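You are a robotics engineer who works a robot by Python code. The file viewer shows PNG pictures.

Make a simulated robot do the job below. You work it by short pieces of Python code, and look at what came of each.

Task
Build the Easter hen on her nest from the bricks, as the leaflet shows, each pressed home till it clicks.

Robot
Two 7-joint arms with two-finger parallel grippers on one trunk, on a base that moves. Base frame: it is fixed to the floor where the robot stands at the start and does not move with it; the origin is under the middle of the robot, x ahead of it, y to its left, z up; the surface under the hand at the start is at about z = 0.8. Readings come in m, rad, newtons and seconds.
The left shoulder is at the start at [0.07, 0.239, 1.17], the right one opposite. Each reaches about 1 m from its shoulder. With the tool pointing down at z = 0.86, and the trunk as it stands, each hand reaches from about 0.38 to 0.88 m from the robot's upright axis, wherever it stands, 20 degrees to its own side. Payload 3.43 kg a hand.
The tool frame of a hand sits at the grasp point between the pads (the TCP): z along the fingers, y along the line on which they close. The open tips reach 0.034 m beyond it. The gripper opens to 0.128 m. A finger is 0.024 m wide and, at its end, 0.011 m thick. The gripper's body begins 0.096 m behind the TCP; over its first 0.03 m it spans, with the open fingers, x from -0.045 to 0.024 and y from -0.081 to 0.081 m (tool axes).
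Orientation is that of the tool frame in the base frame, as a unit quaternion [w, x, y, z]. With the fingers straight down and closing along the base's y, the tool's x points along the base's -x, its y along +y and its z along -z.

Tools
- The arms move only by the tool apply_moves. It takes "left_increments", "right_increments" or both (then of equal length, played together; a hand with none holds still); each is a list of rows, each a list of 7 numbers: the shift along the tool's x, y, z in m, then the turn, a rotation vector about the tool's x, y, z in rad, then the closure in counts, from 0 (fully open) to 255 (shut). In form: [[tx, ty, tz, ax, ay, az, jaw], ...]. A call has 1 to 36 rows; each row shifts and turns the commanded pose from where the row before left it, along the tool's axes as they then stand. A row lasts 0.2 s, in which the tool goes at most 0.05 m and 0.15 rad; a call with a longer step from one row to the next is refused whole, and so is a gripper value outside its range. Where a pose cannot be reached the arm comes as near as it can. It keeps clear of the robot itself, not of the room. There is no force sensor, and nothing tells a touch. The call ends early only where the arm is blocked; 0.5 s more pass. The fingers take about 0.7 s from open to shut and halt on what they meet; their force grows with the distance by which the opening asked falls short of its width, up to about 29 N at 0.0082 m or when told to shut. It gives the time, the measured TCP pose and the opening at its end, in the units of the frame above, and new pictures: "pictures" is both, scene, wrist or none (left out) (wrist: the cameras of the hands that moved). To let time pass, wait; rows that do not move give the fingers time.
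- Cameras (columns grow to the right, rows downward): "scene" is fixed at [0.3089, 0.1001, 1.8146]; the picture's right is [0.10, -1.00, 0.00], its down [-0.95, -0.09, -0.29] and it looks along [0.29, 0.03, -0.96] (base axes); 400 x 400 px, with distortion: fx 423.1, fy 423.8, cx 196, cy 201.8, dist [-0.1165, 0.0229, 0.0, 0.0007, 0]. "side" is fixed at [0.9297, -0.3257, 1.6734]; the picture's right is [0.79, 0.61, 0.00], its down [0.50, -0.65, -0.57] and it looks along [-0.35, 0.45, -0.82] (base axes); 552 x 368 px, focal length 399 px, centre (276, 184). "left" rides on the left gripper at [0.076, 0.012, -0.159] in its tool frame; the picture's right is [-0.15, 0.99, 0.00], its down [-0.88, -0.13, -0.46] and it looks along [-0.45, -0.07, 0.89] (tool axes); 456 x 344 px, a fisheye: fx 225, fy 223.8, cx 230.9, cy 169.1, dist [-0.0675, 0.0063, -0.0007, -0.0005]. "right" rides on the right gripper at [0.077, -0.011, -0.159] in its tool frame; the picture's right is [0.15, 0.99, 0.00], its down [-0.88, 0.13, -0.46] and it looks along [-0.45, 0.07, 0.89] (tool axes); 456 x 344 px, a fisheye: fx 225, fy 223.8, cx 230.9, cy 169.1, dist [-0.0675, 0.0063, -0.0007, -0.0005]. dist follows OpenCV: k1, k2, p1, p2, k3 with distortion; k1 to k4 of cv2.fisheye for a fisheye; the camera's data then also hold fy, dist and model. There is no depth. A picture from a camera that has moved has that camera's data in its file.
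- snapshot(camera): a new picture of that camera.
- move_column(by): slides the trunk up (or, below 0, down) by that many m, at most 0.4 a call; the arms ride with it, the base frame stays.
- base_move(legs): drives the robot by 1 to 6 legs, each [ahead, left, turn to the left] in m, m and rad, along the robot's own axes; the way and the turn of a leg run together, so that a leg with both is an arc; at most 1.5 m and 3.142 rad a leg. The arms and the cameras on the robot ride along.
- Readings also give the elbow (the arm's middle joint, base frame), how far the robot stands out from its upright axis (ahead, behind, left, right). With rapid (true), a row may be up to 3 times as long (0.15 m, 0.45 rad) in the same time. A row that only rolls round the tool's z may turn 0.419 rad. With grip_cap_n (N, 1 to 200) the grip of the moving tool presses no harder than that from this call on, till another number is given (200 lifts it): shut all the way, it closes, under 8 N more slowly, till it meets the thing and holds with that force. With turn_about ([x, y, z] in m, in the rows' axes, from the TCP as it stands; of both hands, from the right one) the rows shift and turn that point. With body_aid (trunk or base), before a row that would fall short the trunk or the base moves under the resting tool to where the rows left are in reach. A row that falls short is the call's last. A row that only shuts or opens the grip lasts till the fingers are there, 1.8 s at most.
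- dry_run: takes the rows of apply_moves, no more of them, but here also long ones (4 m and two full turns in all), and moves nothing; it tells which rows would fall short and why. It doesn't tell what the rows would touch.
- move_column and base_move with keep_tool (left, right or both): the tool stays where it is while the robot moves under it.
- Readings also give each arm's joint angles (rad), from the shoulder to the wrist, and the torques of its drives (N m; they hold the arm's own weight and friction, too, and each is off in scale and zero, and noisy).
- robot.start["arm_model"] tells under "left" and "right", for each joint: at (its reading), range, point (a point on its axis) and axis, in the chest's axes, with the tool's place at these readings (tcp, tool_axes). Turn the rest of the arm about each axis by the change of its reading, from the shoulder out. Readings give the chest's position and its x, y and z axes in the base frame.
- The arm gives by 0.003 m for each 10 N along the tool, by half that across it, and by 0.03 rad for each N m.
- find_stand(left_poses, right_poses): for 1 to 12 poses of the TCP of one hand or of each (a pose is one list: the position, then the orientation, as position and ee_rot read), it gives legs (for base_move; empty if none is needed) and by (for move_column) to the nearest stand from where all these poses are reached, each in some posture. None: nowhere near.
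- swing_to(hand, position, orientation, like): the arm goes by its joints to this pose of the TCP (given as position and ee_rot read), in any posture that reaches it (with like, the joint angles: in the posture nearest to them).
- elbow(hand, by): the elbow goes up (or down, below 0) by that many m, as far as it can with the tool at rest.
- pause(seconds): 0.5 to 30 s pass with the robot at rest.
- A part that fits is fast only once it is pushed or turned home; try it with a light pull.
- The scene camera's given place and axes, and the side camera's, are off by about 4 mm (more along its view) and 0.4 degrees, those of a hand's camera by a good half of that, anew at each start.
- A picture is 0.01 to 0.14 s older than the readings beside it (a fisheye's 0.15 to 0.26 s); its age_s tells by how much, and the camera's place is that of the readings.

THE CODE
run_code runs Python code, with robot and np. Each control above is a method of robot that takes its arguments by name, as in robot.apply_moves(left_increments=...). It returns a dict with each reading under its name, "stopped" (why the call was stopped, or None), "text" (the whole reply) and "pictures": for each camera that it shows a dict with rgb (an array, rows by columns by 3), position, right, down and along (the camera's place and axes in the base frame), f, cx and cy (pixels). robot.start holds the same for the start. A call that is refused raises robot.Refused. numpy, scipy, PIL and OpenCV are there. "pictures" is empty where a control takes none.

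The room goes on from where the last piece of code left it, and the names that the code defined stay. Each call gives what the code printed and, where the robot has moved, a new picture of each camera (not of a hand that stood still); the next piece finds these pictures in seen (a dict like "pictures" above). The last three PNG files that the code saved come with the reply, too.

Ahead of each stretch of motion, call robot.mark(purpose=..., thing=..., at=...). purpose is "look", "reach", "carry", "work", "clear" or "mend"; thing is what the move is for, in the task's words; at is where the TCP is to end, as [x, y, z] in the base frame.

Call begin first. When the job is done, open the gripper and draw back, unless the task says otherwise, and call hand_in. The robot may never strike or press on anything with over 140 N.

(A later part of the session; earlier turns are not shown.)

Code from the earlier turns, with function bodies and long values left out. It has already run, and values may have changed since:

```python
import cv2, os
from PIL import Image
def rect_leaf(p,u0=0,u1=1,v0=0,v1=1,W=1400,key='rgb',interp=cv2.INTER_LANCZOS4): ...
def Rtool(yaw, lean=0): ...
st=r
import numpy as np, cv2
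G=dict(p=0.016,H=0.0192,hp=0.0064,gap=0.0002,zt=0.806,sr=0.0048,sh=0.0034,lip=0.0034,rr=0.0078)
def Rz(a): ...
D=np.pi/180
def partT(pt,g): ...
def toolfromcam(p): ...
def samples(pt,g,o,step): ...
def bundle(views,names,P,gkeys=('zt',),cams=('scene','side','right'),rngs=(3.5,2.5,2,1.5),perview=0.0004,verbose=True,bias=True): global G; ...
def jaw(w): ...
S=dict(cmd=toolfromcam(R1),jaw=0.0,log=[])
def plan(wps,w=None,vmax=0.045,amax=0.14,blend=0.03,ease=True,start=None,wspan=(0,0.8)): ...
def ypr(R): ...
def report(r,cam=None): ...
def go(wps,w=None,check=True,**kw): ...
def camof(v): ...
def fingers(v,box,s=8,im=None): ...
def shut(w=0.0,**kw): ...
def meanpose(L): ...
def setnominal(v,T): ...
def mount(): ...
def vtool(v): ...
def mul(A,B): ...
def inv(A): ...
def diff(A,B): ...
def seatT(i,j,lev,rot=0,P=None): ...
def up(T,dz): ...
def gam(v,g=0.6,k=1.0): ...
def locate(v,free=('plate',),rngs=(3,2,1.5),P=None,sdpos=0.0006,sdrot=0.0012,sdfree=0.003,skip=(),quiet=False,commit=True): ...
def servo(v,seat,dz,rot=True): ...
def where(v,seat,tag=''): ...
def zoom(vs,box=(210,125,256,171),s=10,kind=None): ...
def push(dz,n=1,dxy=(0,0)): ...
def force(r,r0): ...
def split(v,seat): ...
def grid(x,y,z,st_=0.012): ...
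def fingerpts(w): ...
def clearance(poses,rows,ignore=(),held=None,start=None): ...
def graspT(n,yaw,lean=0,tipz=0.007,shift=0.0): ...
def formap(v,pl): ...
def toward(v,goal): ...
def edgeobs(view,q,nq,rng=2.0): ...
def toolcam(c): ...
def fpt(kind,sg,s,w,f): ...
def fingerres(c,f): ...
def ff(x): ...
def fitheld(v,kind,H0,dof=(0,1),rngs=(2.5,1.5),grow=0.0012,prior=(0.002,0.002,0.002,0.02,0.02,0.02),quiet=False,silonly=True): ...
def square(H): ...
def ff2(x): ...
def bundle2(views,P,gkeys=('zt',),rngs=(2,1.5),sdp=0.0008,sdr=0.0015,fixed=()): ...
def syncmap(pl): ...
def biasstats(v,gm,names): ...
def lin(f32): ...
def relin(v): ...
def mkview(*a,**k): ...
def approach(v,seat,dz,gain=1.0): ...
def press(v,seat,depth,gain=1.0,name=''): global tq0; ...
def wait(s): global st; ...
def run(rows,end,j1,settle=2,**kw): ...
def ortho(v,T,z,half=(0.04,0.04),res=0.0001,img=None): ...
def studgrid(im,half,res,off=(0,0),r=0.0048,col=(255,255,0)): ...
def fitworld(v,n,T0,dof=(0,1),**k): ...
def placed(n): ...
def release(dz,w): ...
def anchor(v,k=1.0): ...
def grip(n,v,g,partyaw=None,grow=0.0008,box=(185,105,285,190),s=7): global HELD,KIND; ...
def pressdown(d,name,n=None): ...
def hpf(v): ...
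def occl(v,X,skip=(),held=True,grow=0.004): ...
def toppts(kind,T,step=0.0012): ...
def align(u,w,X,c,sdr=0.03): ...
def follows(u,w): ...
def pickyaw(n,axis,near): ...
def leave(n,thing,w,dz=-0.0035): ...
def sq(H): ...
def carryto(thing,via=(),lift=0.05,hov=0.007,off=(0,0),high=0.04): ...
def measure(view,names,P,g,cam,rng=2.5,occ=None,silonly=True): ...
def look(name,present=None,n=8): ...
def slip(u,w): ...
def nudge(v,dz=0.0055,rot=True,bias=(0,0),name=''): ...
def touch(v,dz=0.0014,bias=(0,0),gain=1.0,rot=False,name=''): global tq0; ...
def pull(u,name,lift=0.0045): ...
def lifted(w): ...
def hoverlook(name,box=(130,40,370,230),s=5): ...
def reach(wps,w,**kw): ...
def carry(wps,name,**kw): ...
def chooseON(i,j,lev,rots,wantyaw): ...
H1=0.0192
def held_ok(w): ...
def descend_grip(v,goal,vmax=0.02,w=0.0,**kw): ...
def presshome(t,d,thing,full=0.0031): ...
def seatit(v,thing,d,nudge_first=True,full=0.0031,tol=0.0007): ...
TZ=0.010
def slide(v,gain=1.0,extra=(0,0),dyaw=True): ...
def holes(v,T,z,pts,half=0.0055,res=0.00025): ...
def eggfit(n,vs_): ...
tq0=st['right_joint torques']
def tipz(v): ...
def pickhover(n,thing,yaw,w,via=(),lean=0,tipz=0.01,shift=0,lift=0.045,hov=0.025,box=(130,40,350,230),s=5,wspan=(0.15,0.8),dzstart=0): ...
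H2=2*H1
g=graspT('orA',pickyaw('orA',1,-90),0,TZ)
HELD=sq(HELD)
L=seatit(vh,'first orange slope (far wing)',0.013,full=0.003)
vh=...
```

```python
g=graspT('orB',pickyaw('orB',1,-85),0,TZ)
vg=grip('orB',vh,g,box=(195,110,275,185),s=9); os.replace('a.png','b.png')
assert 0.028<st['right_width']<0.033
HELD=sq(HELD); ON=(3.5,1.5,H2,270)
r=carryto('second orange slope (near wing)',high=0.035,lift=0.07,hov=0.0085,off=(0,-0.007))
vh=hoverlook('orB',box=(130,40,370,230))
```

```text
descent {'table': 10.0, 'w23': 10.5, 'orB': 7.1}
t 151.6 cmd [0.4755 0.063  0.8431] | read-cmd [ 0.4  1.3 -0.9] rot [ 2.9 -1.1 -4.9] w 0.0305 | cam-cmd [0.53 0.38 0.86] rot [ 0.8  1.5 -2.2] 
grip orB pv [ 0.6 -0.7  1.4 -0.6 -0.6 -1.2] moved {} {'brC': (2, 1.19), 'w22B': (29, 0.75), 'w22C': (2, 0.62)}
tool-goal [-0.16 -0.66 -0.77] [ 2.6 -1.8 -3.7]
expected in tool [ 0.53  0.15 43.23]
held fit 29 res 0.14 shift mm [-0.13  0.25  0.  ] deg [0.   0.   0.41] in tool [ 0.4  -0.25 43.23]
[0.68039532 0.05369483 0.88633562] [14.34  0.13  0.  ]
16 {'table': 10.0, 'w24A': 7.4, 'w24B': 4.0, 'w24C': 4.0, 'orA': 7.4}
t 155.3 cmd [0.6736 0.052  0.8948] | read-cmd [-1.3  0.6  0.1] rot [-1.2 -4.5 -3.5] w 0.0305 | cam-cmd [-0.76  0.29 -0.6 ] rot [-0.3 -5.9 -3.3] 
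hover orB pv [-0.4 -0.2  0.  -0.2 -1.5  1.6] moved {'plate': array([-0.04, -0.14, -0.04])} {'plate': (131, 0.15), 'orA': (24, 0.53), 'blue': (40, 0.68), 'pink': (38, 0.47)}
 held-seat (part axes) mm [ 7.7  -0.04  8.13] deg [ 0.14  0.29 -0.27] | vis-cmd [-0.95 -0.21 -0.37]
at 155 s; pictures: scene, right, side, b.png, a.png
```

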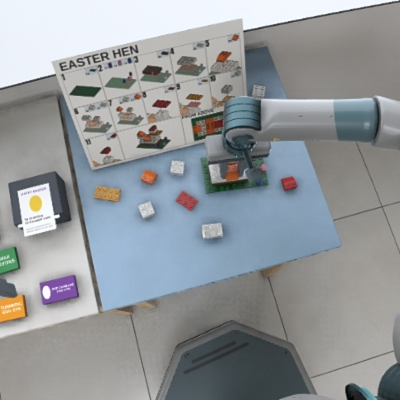

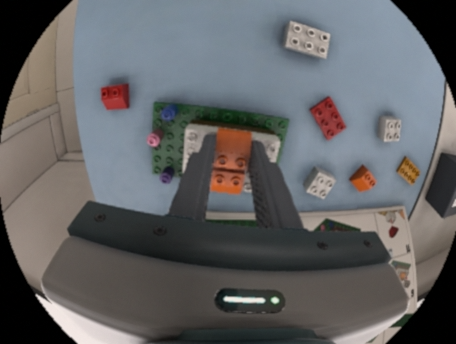

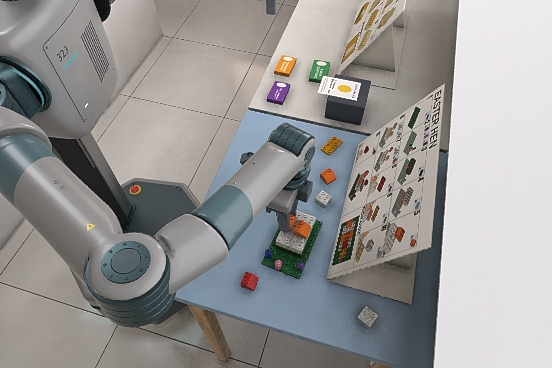

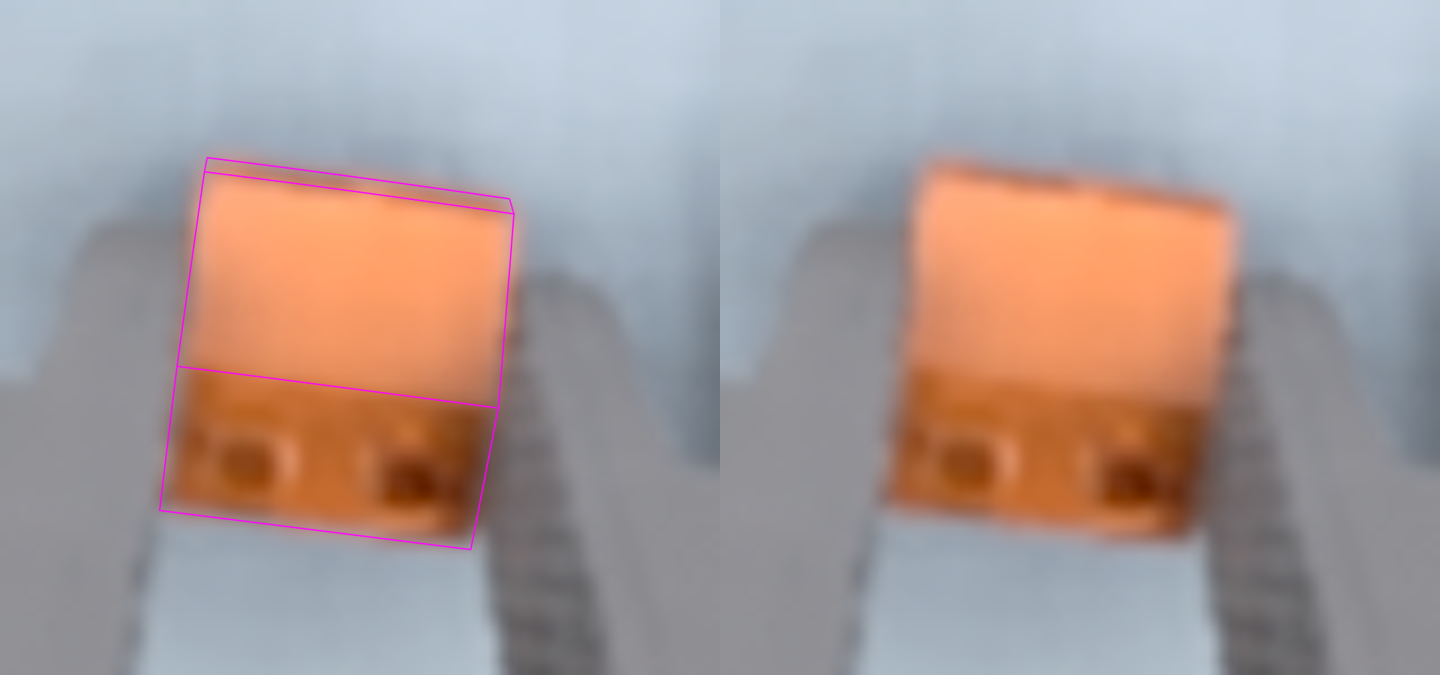

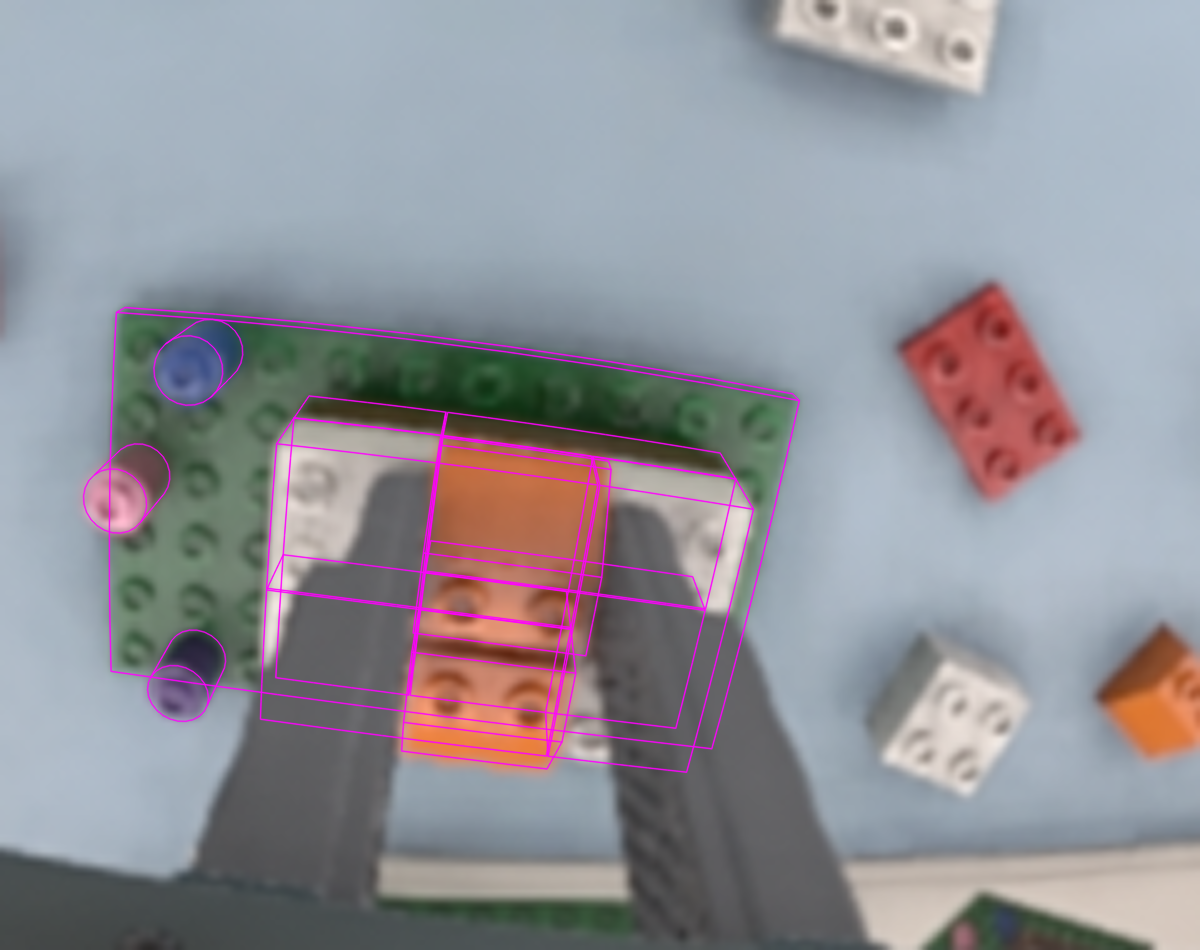

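```python
def seatit(v,thing,d,full=0.003,tol=0.00075,bias=(0,0)):
    robot.mark(purpose='work',thing='press the %s home'%thing,at=[float(a) for a in mul(seatT(*ON),inv(HELD))[0]])
    L={'hover':v}
    if np.hypot(*v['e'][:2])>0.0013 or abs(v['r'][2])>0.8*D: v=L['near']=nudge(v,dz=0.0065,bias=bias)
    if np.hypot(*v['e'][:2])>0.0018: return L
    v=L['touch']=touch(v,gain=0.85,bias=bias)
    if np.hypot(*v['e'][:2])>tol: return L
    L['pressed'],L['pull']=presshome(v,d,thing,full); return L
L=seatit(vh,'second orange slope (near wing)',0.013,bias=(-0.0004,0))
```

```text
t 156.2 cmd [0.6817 0.0539 0.8932] | read-cmd [ 0.1 -0.2 -0.7] rot [ 6.6 -0.9  1.6] w 0.0305 | cam-cmd [ 1.24  0.23 -0.99] rot [ 7.  -1.5 -0.5] 
near  pv [ 0.  -1.3  0.4  0.1 -1.   0.8] moved {'plate': array([0.8 , 0.21, 0.05])} {'plate': (135, 0.2), 'blue': (38, 0.68), 'pink': (38, 0.48)}
 held-seat (part axes) mm [-0.17  0.05  5.02] deg [-0.48 -0.13  0.23] | vis-cmd [-0.17 -0.49 -1.81]
t 157.3 cmd [0.6819 0.054  0.8895] | read-cmd [-0.2  0.6  1. ] rot [ 4.6 -1.1  1.6] w 0.0305 | cam-cmd [1.24 0.36 0.63] rot [ 4.1 -1.2 -0.9] 
touch  pv [ 0.  -1.2 -0.3 -0.2 -0.6  1.2] moved {'plate': array([ 0.05,  0.46, -0.02])} {'plate': (135, 0.15), 'orA': (20, 0.48), 'blue': (39, 0.6), 'pink': (39, 0.47)}
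 held-seat (part axes) mm [0.01 0.05 3.74] deg [-0.37 -0.16  0.23] | vis-cmd [-0.47 -0.04  0.53]
force [-0.3 -0.1  3.7]
t 158.4 cmd [0.6819 0.054  0.8765] | read-cmd [-0.7  1.  10.3] rot [ 6.8 -2.9 -2.4] w 0.0305 | cam-cmd [0.04 0.49 9.47] rot [ 6.1 -5.1 -3.7] 
pressed second orange slope (near wing) pv [-0.4 -0.7 -0.2 -0.6 -1.  -0.3] moved {'plate': array([-0.01,  0.  ,  0.04])} {'plate': (134, 0.18), 'brC': (10, 0.5), 'orA': (20, 0.46), 'blue': (39, 0.54)}
 held-seat (part axes) mm [ 0.   -0.07 -0.01] deg [-0.39  0.06  0.07] | vis-cmd [-0.66  0.01  9.79]
pressed second orange slope (near wing) vs table [-0.03 -0.09 -0.08] vs model [0.47 0.17 0.36]
force [ 1.  -4.7 24.1]
  model moved in the picture by mm [ 0.04 -0.11  3.62] mrad [-1.1  3.5  2.6] 5296
  table moved in the picture by mm [-0.04 -0.09  3.81] mrad [-1.3  3.   2. ] 6972
t 159.7 cmd [0.6819 0.054  0.8911] | read-cmd [-0.4 -0.4 -0.5] rot [ 6.6 -0.9 -0.4] w 0.0305 | cam-cmd [ 0.87 -0.53 -0.26] rot [ 6.1 -0.4  0.3] 
force [-0.6  1.2 -0.7]
  model moved in the picture by mm [-0.03 -0.01  0.04] mrad [ 0.6 -0.7 -0.1] 5278
  table moved in the picture by mm [ 0.4   0.09 -4.06] mrad [-0.4 -4.5 -2.3] 6972
at 160 s; pictures: scene, right, side
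```

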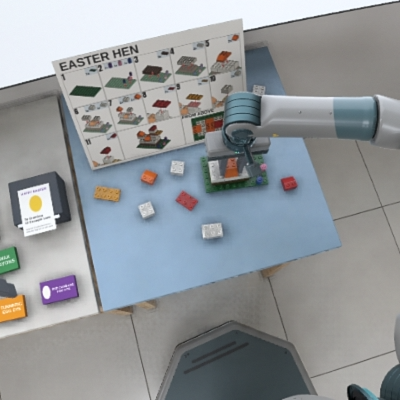

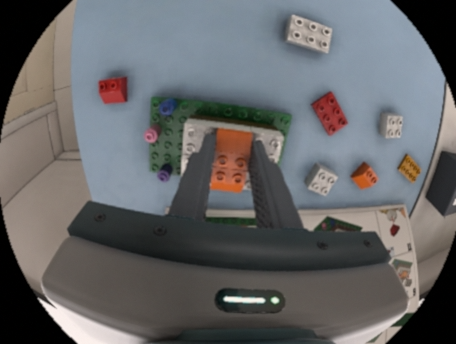

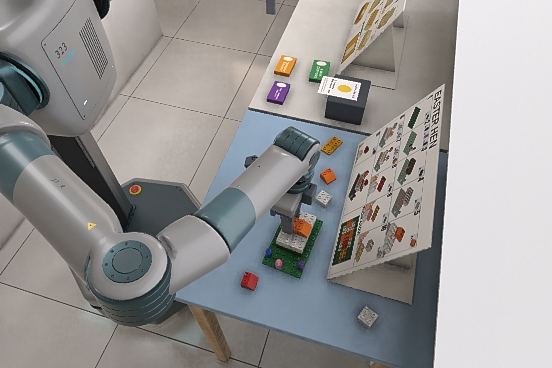

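```python
assert held_ok(L['pull'])
leave('orB','second orange slope (near wing)',0.044,dz=-lifted(L['pull'])-0.001)
vh=pickhover('w23','white 2x3 brick',pickyaw('w23',1,-76),0.048,tipz=TZ,shift=-0.006,lift=0.04,via=[((0.60,0.07,0.915),Rtool(-35))])
```

```text
t 160.3 cmd [0.6819 0.054  0.886 ] | read-cmd [ 0.7 -1.2  0.2] rot [ 6.3  1.1 -0.4] w 0.0444 | cam-cmd [-0.17 -0.22  1.24] rot [ 5.6 -0.7  0.1] 
14 {'w24A': 12.4, 'w24B': 12.4, 'w24C': 12.6, 'w23': 11.3, 'orA': 6.1, 'orB': 6.1}
t 163.6 cmd [0.5392 0.0771 0.8673] | read-cmd [ 0.4  2.6 -1.7] rot [-2.8 -0.3 -5.7] w 0.0477 | cam-cmd [-0.52  1.67  0.14] rot [-0.6 -0.1 -3.5] 
hover w23 pv [ 0.9  0.2  0.1 -0.9  0.2 -0.5] moved {'w23': array([ 0.2 , -0.02,  0.14]), 'plate': array([ 0.43, -0.55,  0.06])} {'plate': (71, 0.1), 'brB': (10, 0.58), 'brC': (2, 1.3), 'w23': (77, 0.2), 'w22B': (31, 0.48)}
vis-cmd [ 0.88  2.14 -0.73] [-2.6 -0.5 -4.1]
at 164 s; pictures: scene, right, side, a.png
```

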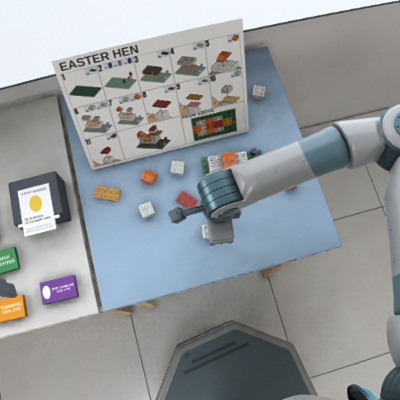

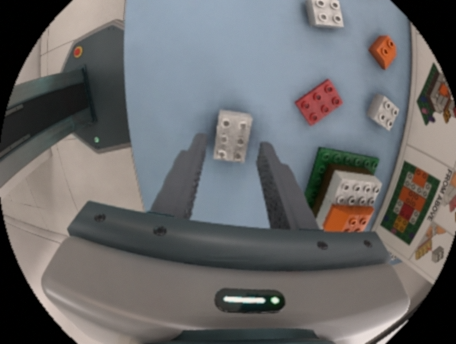

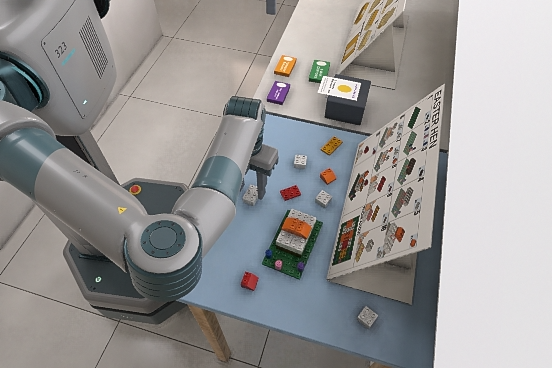

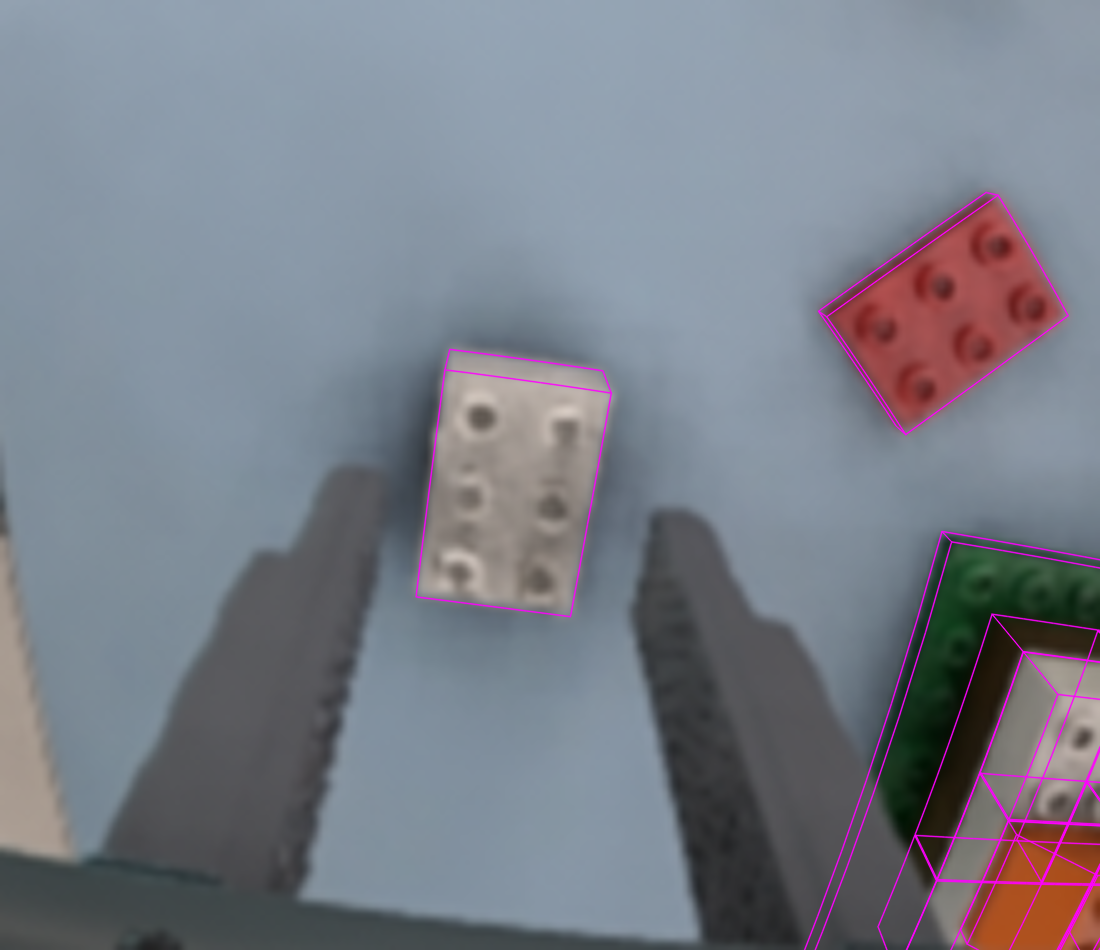

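```python
g=graspT('w23',pickyaw('w23',1,-76),0,TZ,-0.006)
vg=grip('w23',vh,g,box=(195,100,275,185),s=8); os.replace('a.png','b.png')
assert 0.028<st['right_width']<0.033
HELD=sq(HELD); ON=chooseON(1.0,2.5,H2,(0,180),-76); print(ON)
r=carryto('white 2x3 brick',high=0.035,lift=0.07,hov=0.0085,off=(-0.007,0))
vh=hoverlook('w23',box=(130,40,370,230))
```

```text
descent {'table': 10.0, 'w23': 7.2}
t 165.2 cmd [0.5386 0.075  0.843 ] | read-cmd [-1.4  0.8 -0.3] rot [ 1.5  1.4 -2.3] w 0.0306 | cam-cmd [-0.96  0.18 -0.12] rot [ 2.5  3.6 -2.5] 
grip w23 pv [ 1.5 -0.9  1.3 -0.7  0.9 -1.1] moved {} {'brB': (9, 0.66), 'brC': (5, 0.93)}
tool-goal [-0.52 -0.9  -0.96] [4.  2.4 3.1]
expected in tool [ 6.56  0.8  43.06]
held fit 55 res 0.22 shift mm [ 0.17 -0.41  0.  ] deg [ 0.   0.  -0.2] in tool [ 6.39 -0.41 43.06]
(1.0, 2.5, 0.0384, 0)
[0.68860008 0.08970177 0.88614484] [-75.58   0.26   0.  ]
7 {'table': 9.8, 'w24A': 7.4, 'w24B': 7.4, 'w24C': 4.0, 'orA': 7.4, 'orB': 7.4}
t 167.2 cmd [0.6869 0.0965 0.8946] | read-cmd [-1.5  0.8 -0.6] rot [ 2.5  1.2 -3.5] w 0.0306 | cam-cmd [-0.7   0.59 -0.03] rot [ 0.5  3.8 -5.4] 
hover w23 pv [-0.2 -0.1  0.5 -0.1 -0.6  0.9] moved {'plate': array([-0.07, -0.12, -0.05])} {'plate': (81, 0.12), 'brC': (2, 1.22), 'orB': (7, 1.05)}
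 held-seat (part axes) mm [-7.92 -1.14  7.66] deg [-0.12  0.11 -0.27] | vis-cmd [-1.28  0.44 -0.85]
at 167 s; pictures: scene, right, side, b.png, a.png
```

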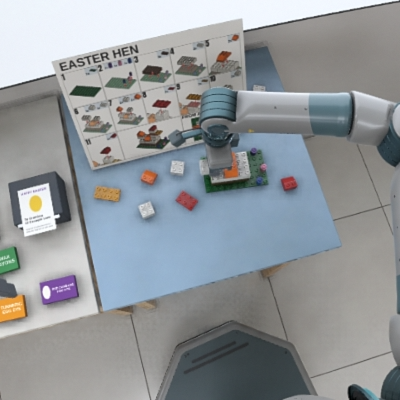

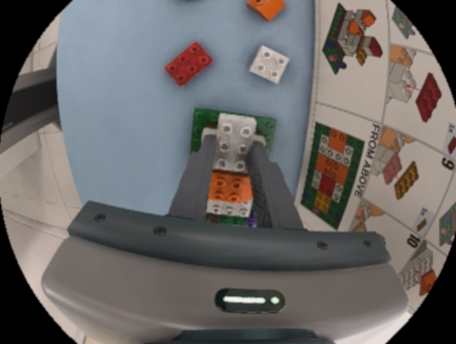

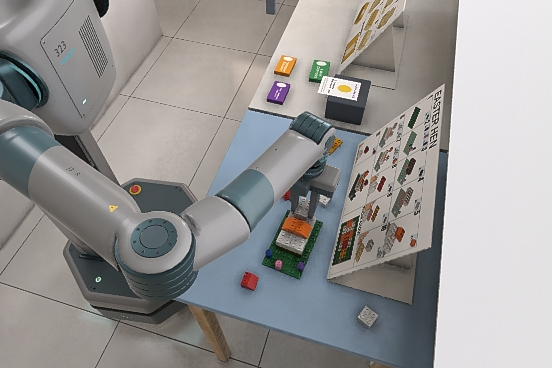

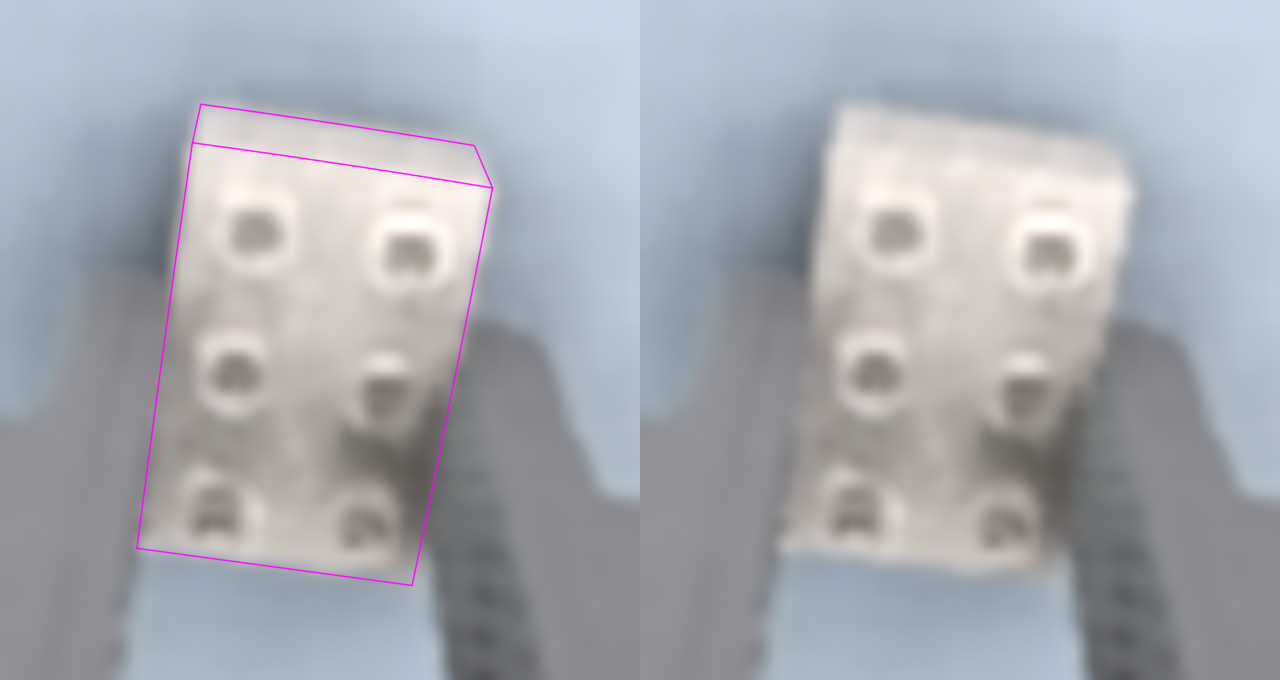

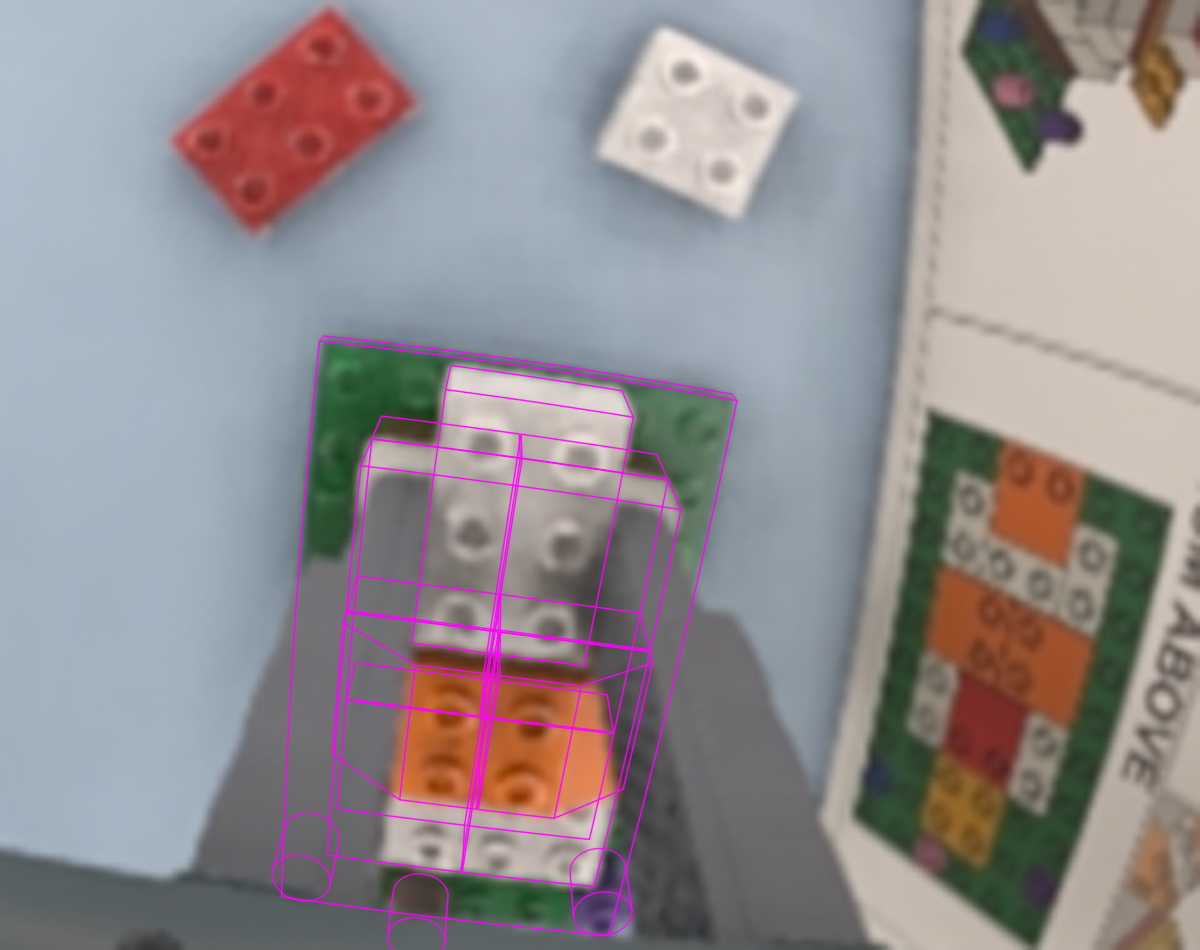

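```python
Image.fromarray(rect_leaf(camof(vh),0.2,1,0.35,1,W=1300)).save('b.png')
L=seatit(vh,'white 2x3 brick',0.014,bias=(0.0005,0))
```

```text
t 168.2 cmd [0.69   0.0887 0.8935] | read-cmd [-0.4  0.9 -0. ] rot [ 1.   3.4 -1.1] w 0.0306 | cam-cmd [-0.6  -0.09 -0.18] rot [-0.2  3.6 -1.6] 
near  pv [ 0.1 -0.5  0.6 -0.3  0.   0.7] moved {'plate': array([ 0.31, -0.35,  0.13])} {'plate': (87, 0.16), 'brC': (5, 0.53), 'w24B': (2, 0.86), 'orB': (10, 0.53)}
 held-seat (part axes) mm [0.19 0.76 6.58] deg [-0.04 -0.05  0.08] | vis-cmd [-0.43  0.59 -0.79]
t 169.4 cmd [0.6895 0.0883 0.8883] | read-cmd [-0.9  0.9  1.9] rot [ 1.   3.4 -1.1] w 0.0306 | cam-cmd [ 0.28 -0.86  3.57] rot [-1.3  3.8  0.8] 
touch  pv [ 0.7 -0.7  0.2 -0.1  0.5  0.4] moved {'plate': array([-0.01,  0.07,  0.01])} {'plate': (89, 0.14), 'orB': (7, 0.64)}
 held-seat (part axes) mm [0.49 0.83 4.4 ] deg [-0.04 -0.07  0.17] | vis-cmd [0.25 0.82 2.22]
force [ 1.2 -1.2  7.2]
at 169 s; pictures: scene, right, side, b.png
```

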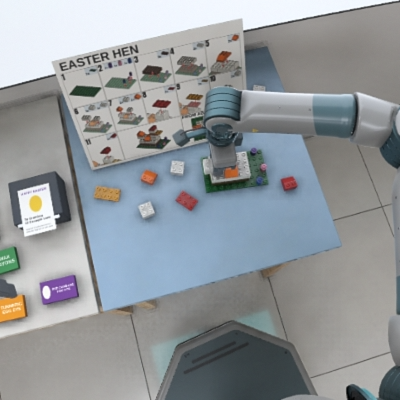

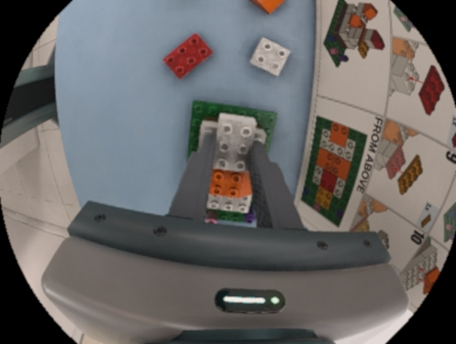

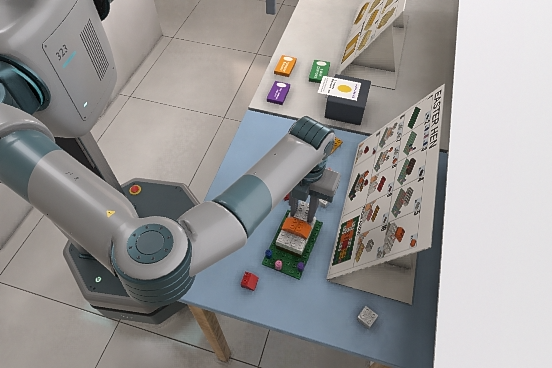

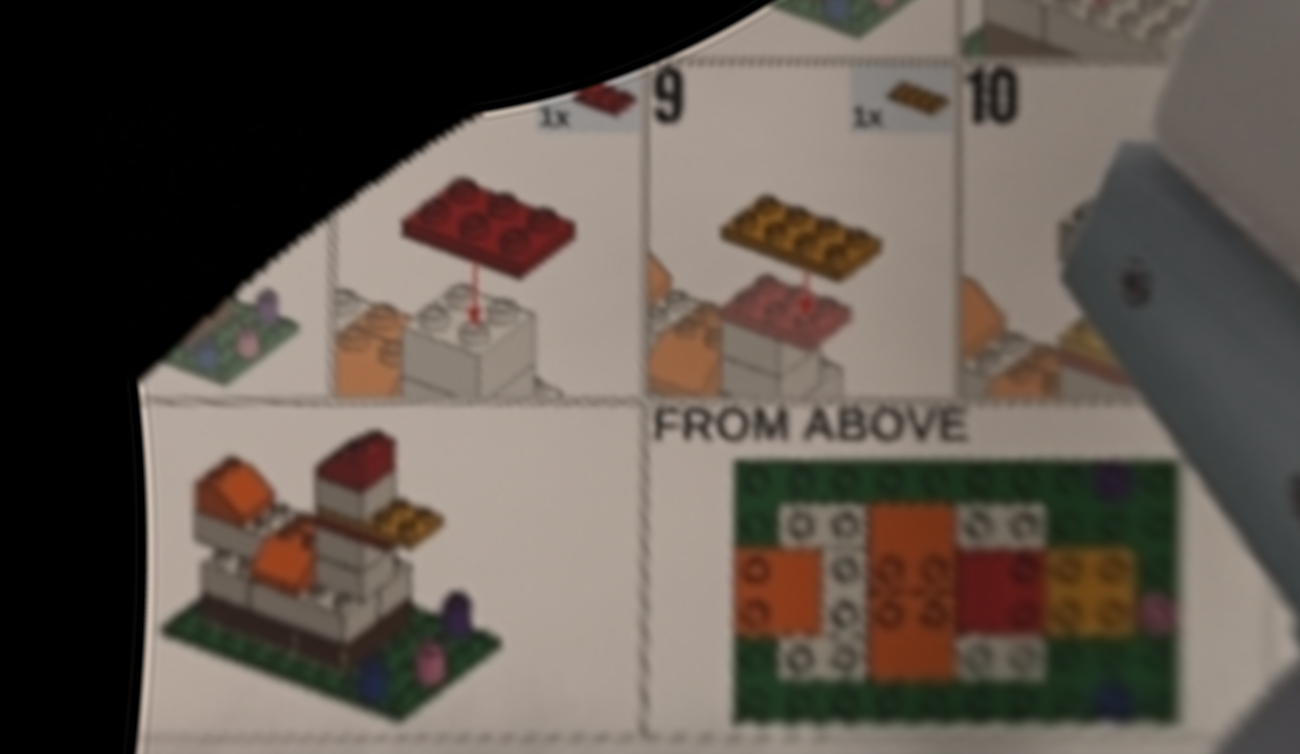

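```python
def slide(v,d,dz=0.0):
    seat=seatT(*ON); d=seat[1]@np.array([d[0],d[1],0]); c=S['cmd']; dd=d+[0,0,dz]
    r=run([[*map(float,c[1].T@dd),0,0,0,S['jaw']]],(c[0]+dd,c[1]),S['jaw'],settle=3)
    S['home']=(S['home'][0]+d,c[1]); u=look('slid'); locate(u); u['e'],u['r']=where(u,seatT(*ON)); print('force',force(r,tq0)); return u
vs=slide(L['touch'],(-0.0002,-0.0014),0.0012)
```

```text
t 170.3 cmd [0.6881 0.0881 0.8895] | read-cmd [0.7 0.6 0.5] rot [ 2.6  2.2 -1.1] w 0.0306 | cam-cmd [0.89 1.78 0.97] rot [-0.1  4.1 -2.8] 
slid pv [-0.2  0.2  0.1 -0.7 -0.1 -0.1] moved {'plate': array([-0.01, -0.24, -0.12])} {'plate': (86, 0.14), 'brC': (3, 0.84), 'w24B': (1, 1.51), 'orB': (10, 0.69)}
 held-seat (part axes) mm [ 0.2  -0.12  4.14] deg [-0.03 -0.04  0.2 ] | vis-cmd [0.75 0.77 0.75]
force [1.  0.1 2.5]
at 170 s; pictures: scene, side
```

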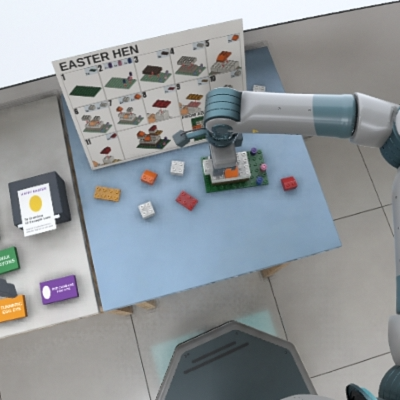

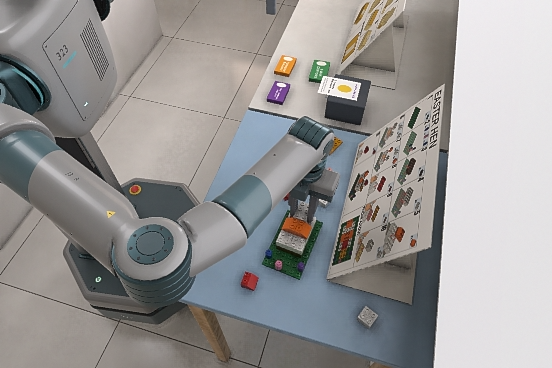

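```python
L['pressed'],L['pull']=presshome(vs,0.015,'white 2x3 brick',0.003)
```

```text
t 171.4 cmd [0.6881 0.0881 0.8745] | read-cmd [ 0.1  1.5 12. ] rot [ 1.8 -2.2 -2.7] w 0.0306 | cam-cmd [ 0.05 -0.25 12.19] rot [ 0.4 -0.8 -3. ] 
pressed white 2x3 brick pv [ 0.4 -0.2  0.1 -0.4  0.2  0.4] moved {'plate': array([0.15, 0.11, 0.17])} {'plate': (88, 0.11), 'brC': (4, 0.73), 'orB': (12, 0.88)}
 held-seat (part axes) mm [ 0.11 -0.14  0.32] deg [ 0.25 -0.09 -0.04] | vis-cmd [ 0.48  0.91 11.93]
pressed white 2x3 brick vs table [ 0.12 -0.13  0.28] vs model [-0.51 -0.13  0.43]
force [ 2.  -3.9 25.4]
  model moved in the picture by mm [-0.06 -0.03  3.99] mrad [0.7 2.2 3.4] 1670
  table moved in the picture by mm [-0.29 -0.09  4.48] mrad [-4.4 -3.2  0.6] 2002
t 172.4 cmd [0.6881 0.0881 0.8903] | read-cmd [-0.8  0.9 -1.3] rot [ 0.7  6.2 -1.1] w 0.0306 | cam-cmd [-0.07 -0.02 -0.51] rot [ 2.6  6.6 -0.7] 
force [-0.4 -0.2 -1.5]
  model moved in the picture by mm [-0.06  0.06  0.01] mrad [-1.8 -1.9  0.2] 1548
  table moved in the picture by mm [ 0.98  0.44 -0.54] mrad [-2.6 -6.2 -2.1] 1988
at 172 s; pictures: scene, side
```

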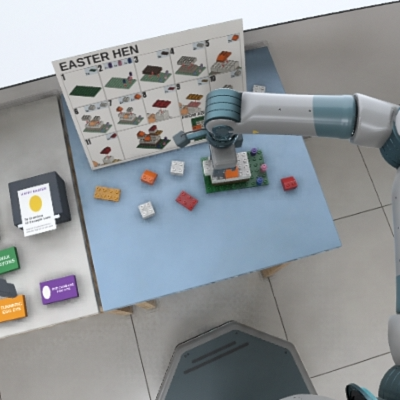

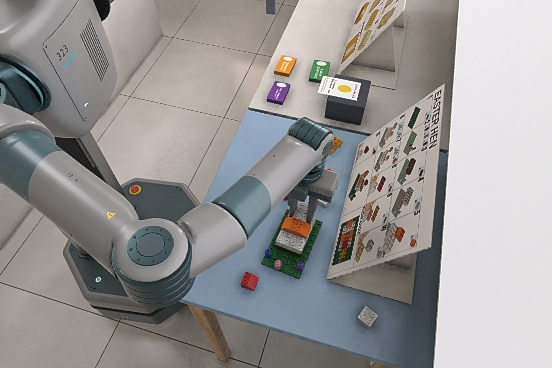

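```python
split(L['pressed'],seatT(*ON)); split(L['pull'],seatT(*ON))
def rise(u,w): return np.mean([w['read'][0][2]-u['read'][0][2],w['camtool'][0][2]-u['camtool'][0][2]])
print(rise(L['pressed'],L['pull']))
```

```text
pressed white 2x3 brick vs table [ 0.12 -0.12  0.28] vs model [-0.51 -0.13  0.43]
pull white 2x3 brick vs table [ 0.2  -1.16  1.52] vs model [-0.48 -0.21  0.48]
0.0027587752636468177
at 172 s; pictures: none, as the robot has not moved
```

```python
def lifted(w,u=None): 
    u=u or L['pressed']; return float(np.clip(np.mean([rise(u,w),-w['o']['table'][2] if 'table' in w['o'] else rise(u,w)]),0.001,0.005))
def held_ok(w): return w is not None and abs(w['o']['model'][2])<0.0006 and lifted(w)>0.0013
leave('w23','white 2x3 brick',0.044,dz=-lifted(L['pull'])-0.0018)
vh=pickhover('w22A','first white 2x2 brick (neck)',pickyaw('w22A',0,-80),0.048,tipz=TZ,lift=0.035,via=[((0.688,0.165,0.915),Rtool(-85))])
```

```text
t 173.3 cmd [0.6881 0.0881 0.8868] | read-cmd [-0.4  0.6 -0.9] rot [1.4 0.6 0.1] w 0.0449 | cam-cmd [-1.4   0.04  0.05] rot [ 0.9  0.4 -2.3] 
5 {'leaflet': 29.2, 'w24A': 12.6, 'w24B': 12.5, 'w24C': 12.5, 'w23': 5.7, 'w22A': 11.3, 'orA': 5.9, 'orB': 5.8}
t 174.8 cmd [0.6903 0.1853 0.8673] | read-cmd [-0.6  1.5 -2. ] rot [ 2.8 -0.  -3.1] w 0.0484 | cam-cmd [-0.79  2.03 -2.01] rot [ 3.6  2.8 -1.7] 
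hover w22A pv [ 0.7  1.4 -2.6  0.  -0.3  0.4] moved {'w22A': array([ 0.38, -0.55, -0.29]), 'plate': array([ 0.04, -0.17, -0.12])} {'plate': (29, 0.12), 'w22A': (71, 0.18)}
vis-cmd [-0.08  1.76  0.98] [ 3.2  1.5 -2.8]
at 175 s; pictures: scene, right, side, a.png
```

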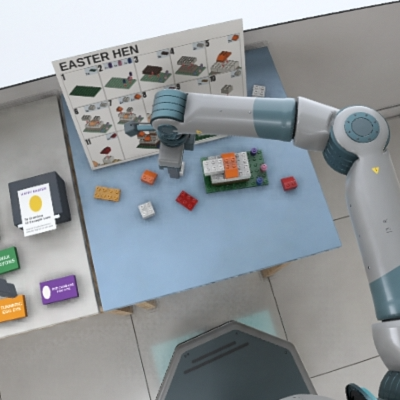

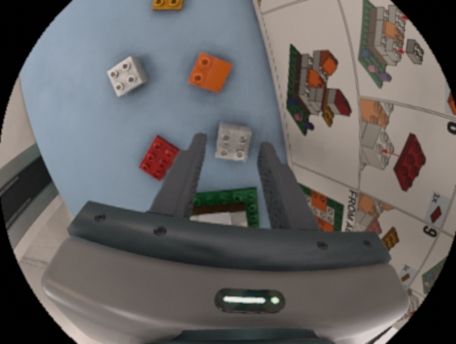

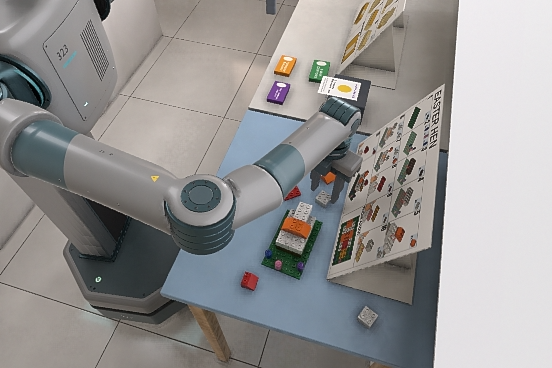

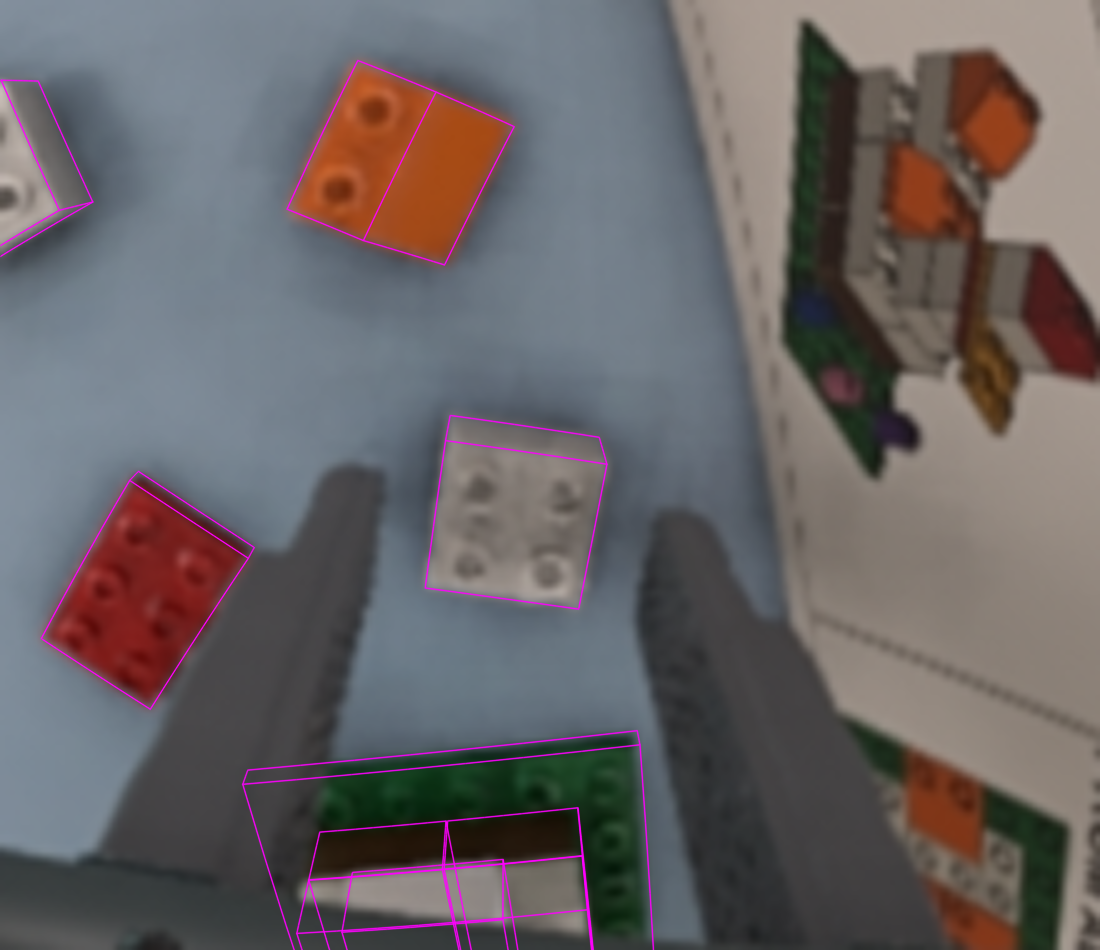

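```python
g=graspT('w22A',pickyaw('w22A',0,-80),0,0.011)
vg=grip('w22A',vh,g,box=(195,110,275,185),s=9); os.replace('a.png','b.png')
assert 0.028<st['right_width']<0.033
HELD=sq(HELD); ON=chooseON(5.5,2.5,H2,(0,90,180,270),-76); print(ON)
r=carryto('first white 2x2 brick (neck)',high=0.04,lift=0.085,hov=0.0085,off=(0.007,0))
vh=hoverlook('w22A',box=(130,20,370,230))
```

```text
descent {'leaflet': 18.2, 'table': 11.0, 'w22A': 7.7}
t 176.4 cmd [0.6908 0.1829 0.8423] | read-cmd [ 0.2  2.2 -0. ] rot [4.6 2.9 2. ] w 0.0302 | cam-cmd [-0.48  2.07 -0.65] rot [7.1 3.1 0.8] 
grip w22A pv [ 0.6  0.5  1.  -0.  -0.1  1.3] moved {} {}
tool-goal [ 0.66 -0.59 -1.94] [2.7 1.1 3. ]
expected in tool [ 0.46 -0.62 43.06]
held fit 46 res 0.20 shift mm [-0.26  0.7   0.  ] deg [ 0.    0.   -0.59] in tool [ 1.16 -0.26 43.06]
(5.5, 2.5, 0.0384, 90)
[0.70559038 0.02440047 0.88616832] [-75.59   0.15   0.  ]
8 {'leaflet': 27.8, 'table': 8.9, 'w24A': 4.0, 'w24B': 4.0, 'orA': 6.4, 'orB': 6.4}
t 178.5 cmd [0.7073 0.0176 0.8947] | read-cmd [-0.   0.6  0.5] rot [-0.1  2.5 -0.5] w 0.0302 | cam-cmd [-1.34 -1.16  0.72] rot [-1.2  3.2  2.8] 
hover w22A pv [ 0.2  0.3 -0.6  0.2  0.1  1.3] moved {'plate': array([-1.28,  0.41,  0.19])} {'plate': (147, 0.11), 'w22C': (23, 1.06), 'pink': (5, 1.13)}
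 held-seat (part axes) mm [ 0.43 -7.79  9.78] deg [ 0.02  0.13 -0.19] | vis-cmd [-0.49 -0.21  1.28]
at 179 s; pictures: scene, right, side, b.png, a.png
```

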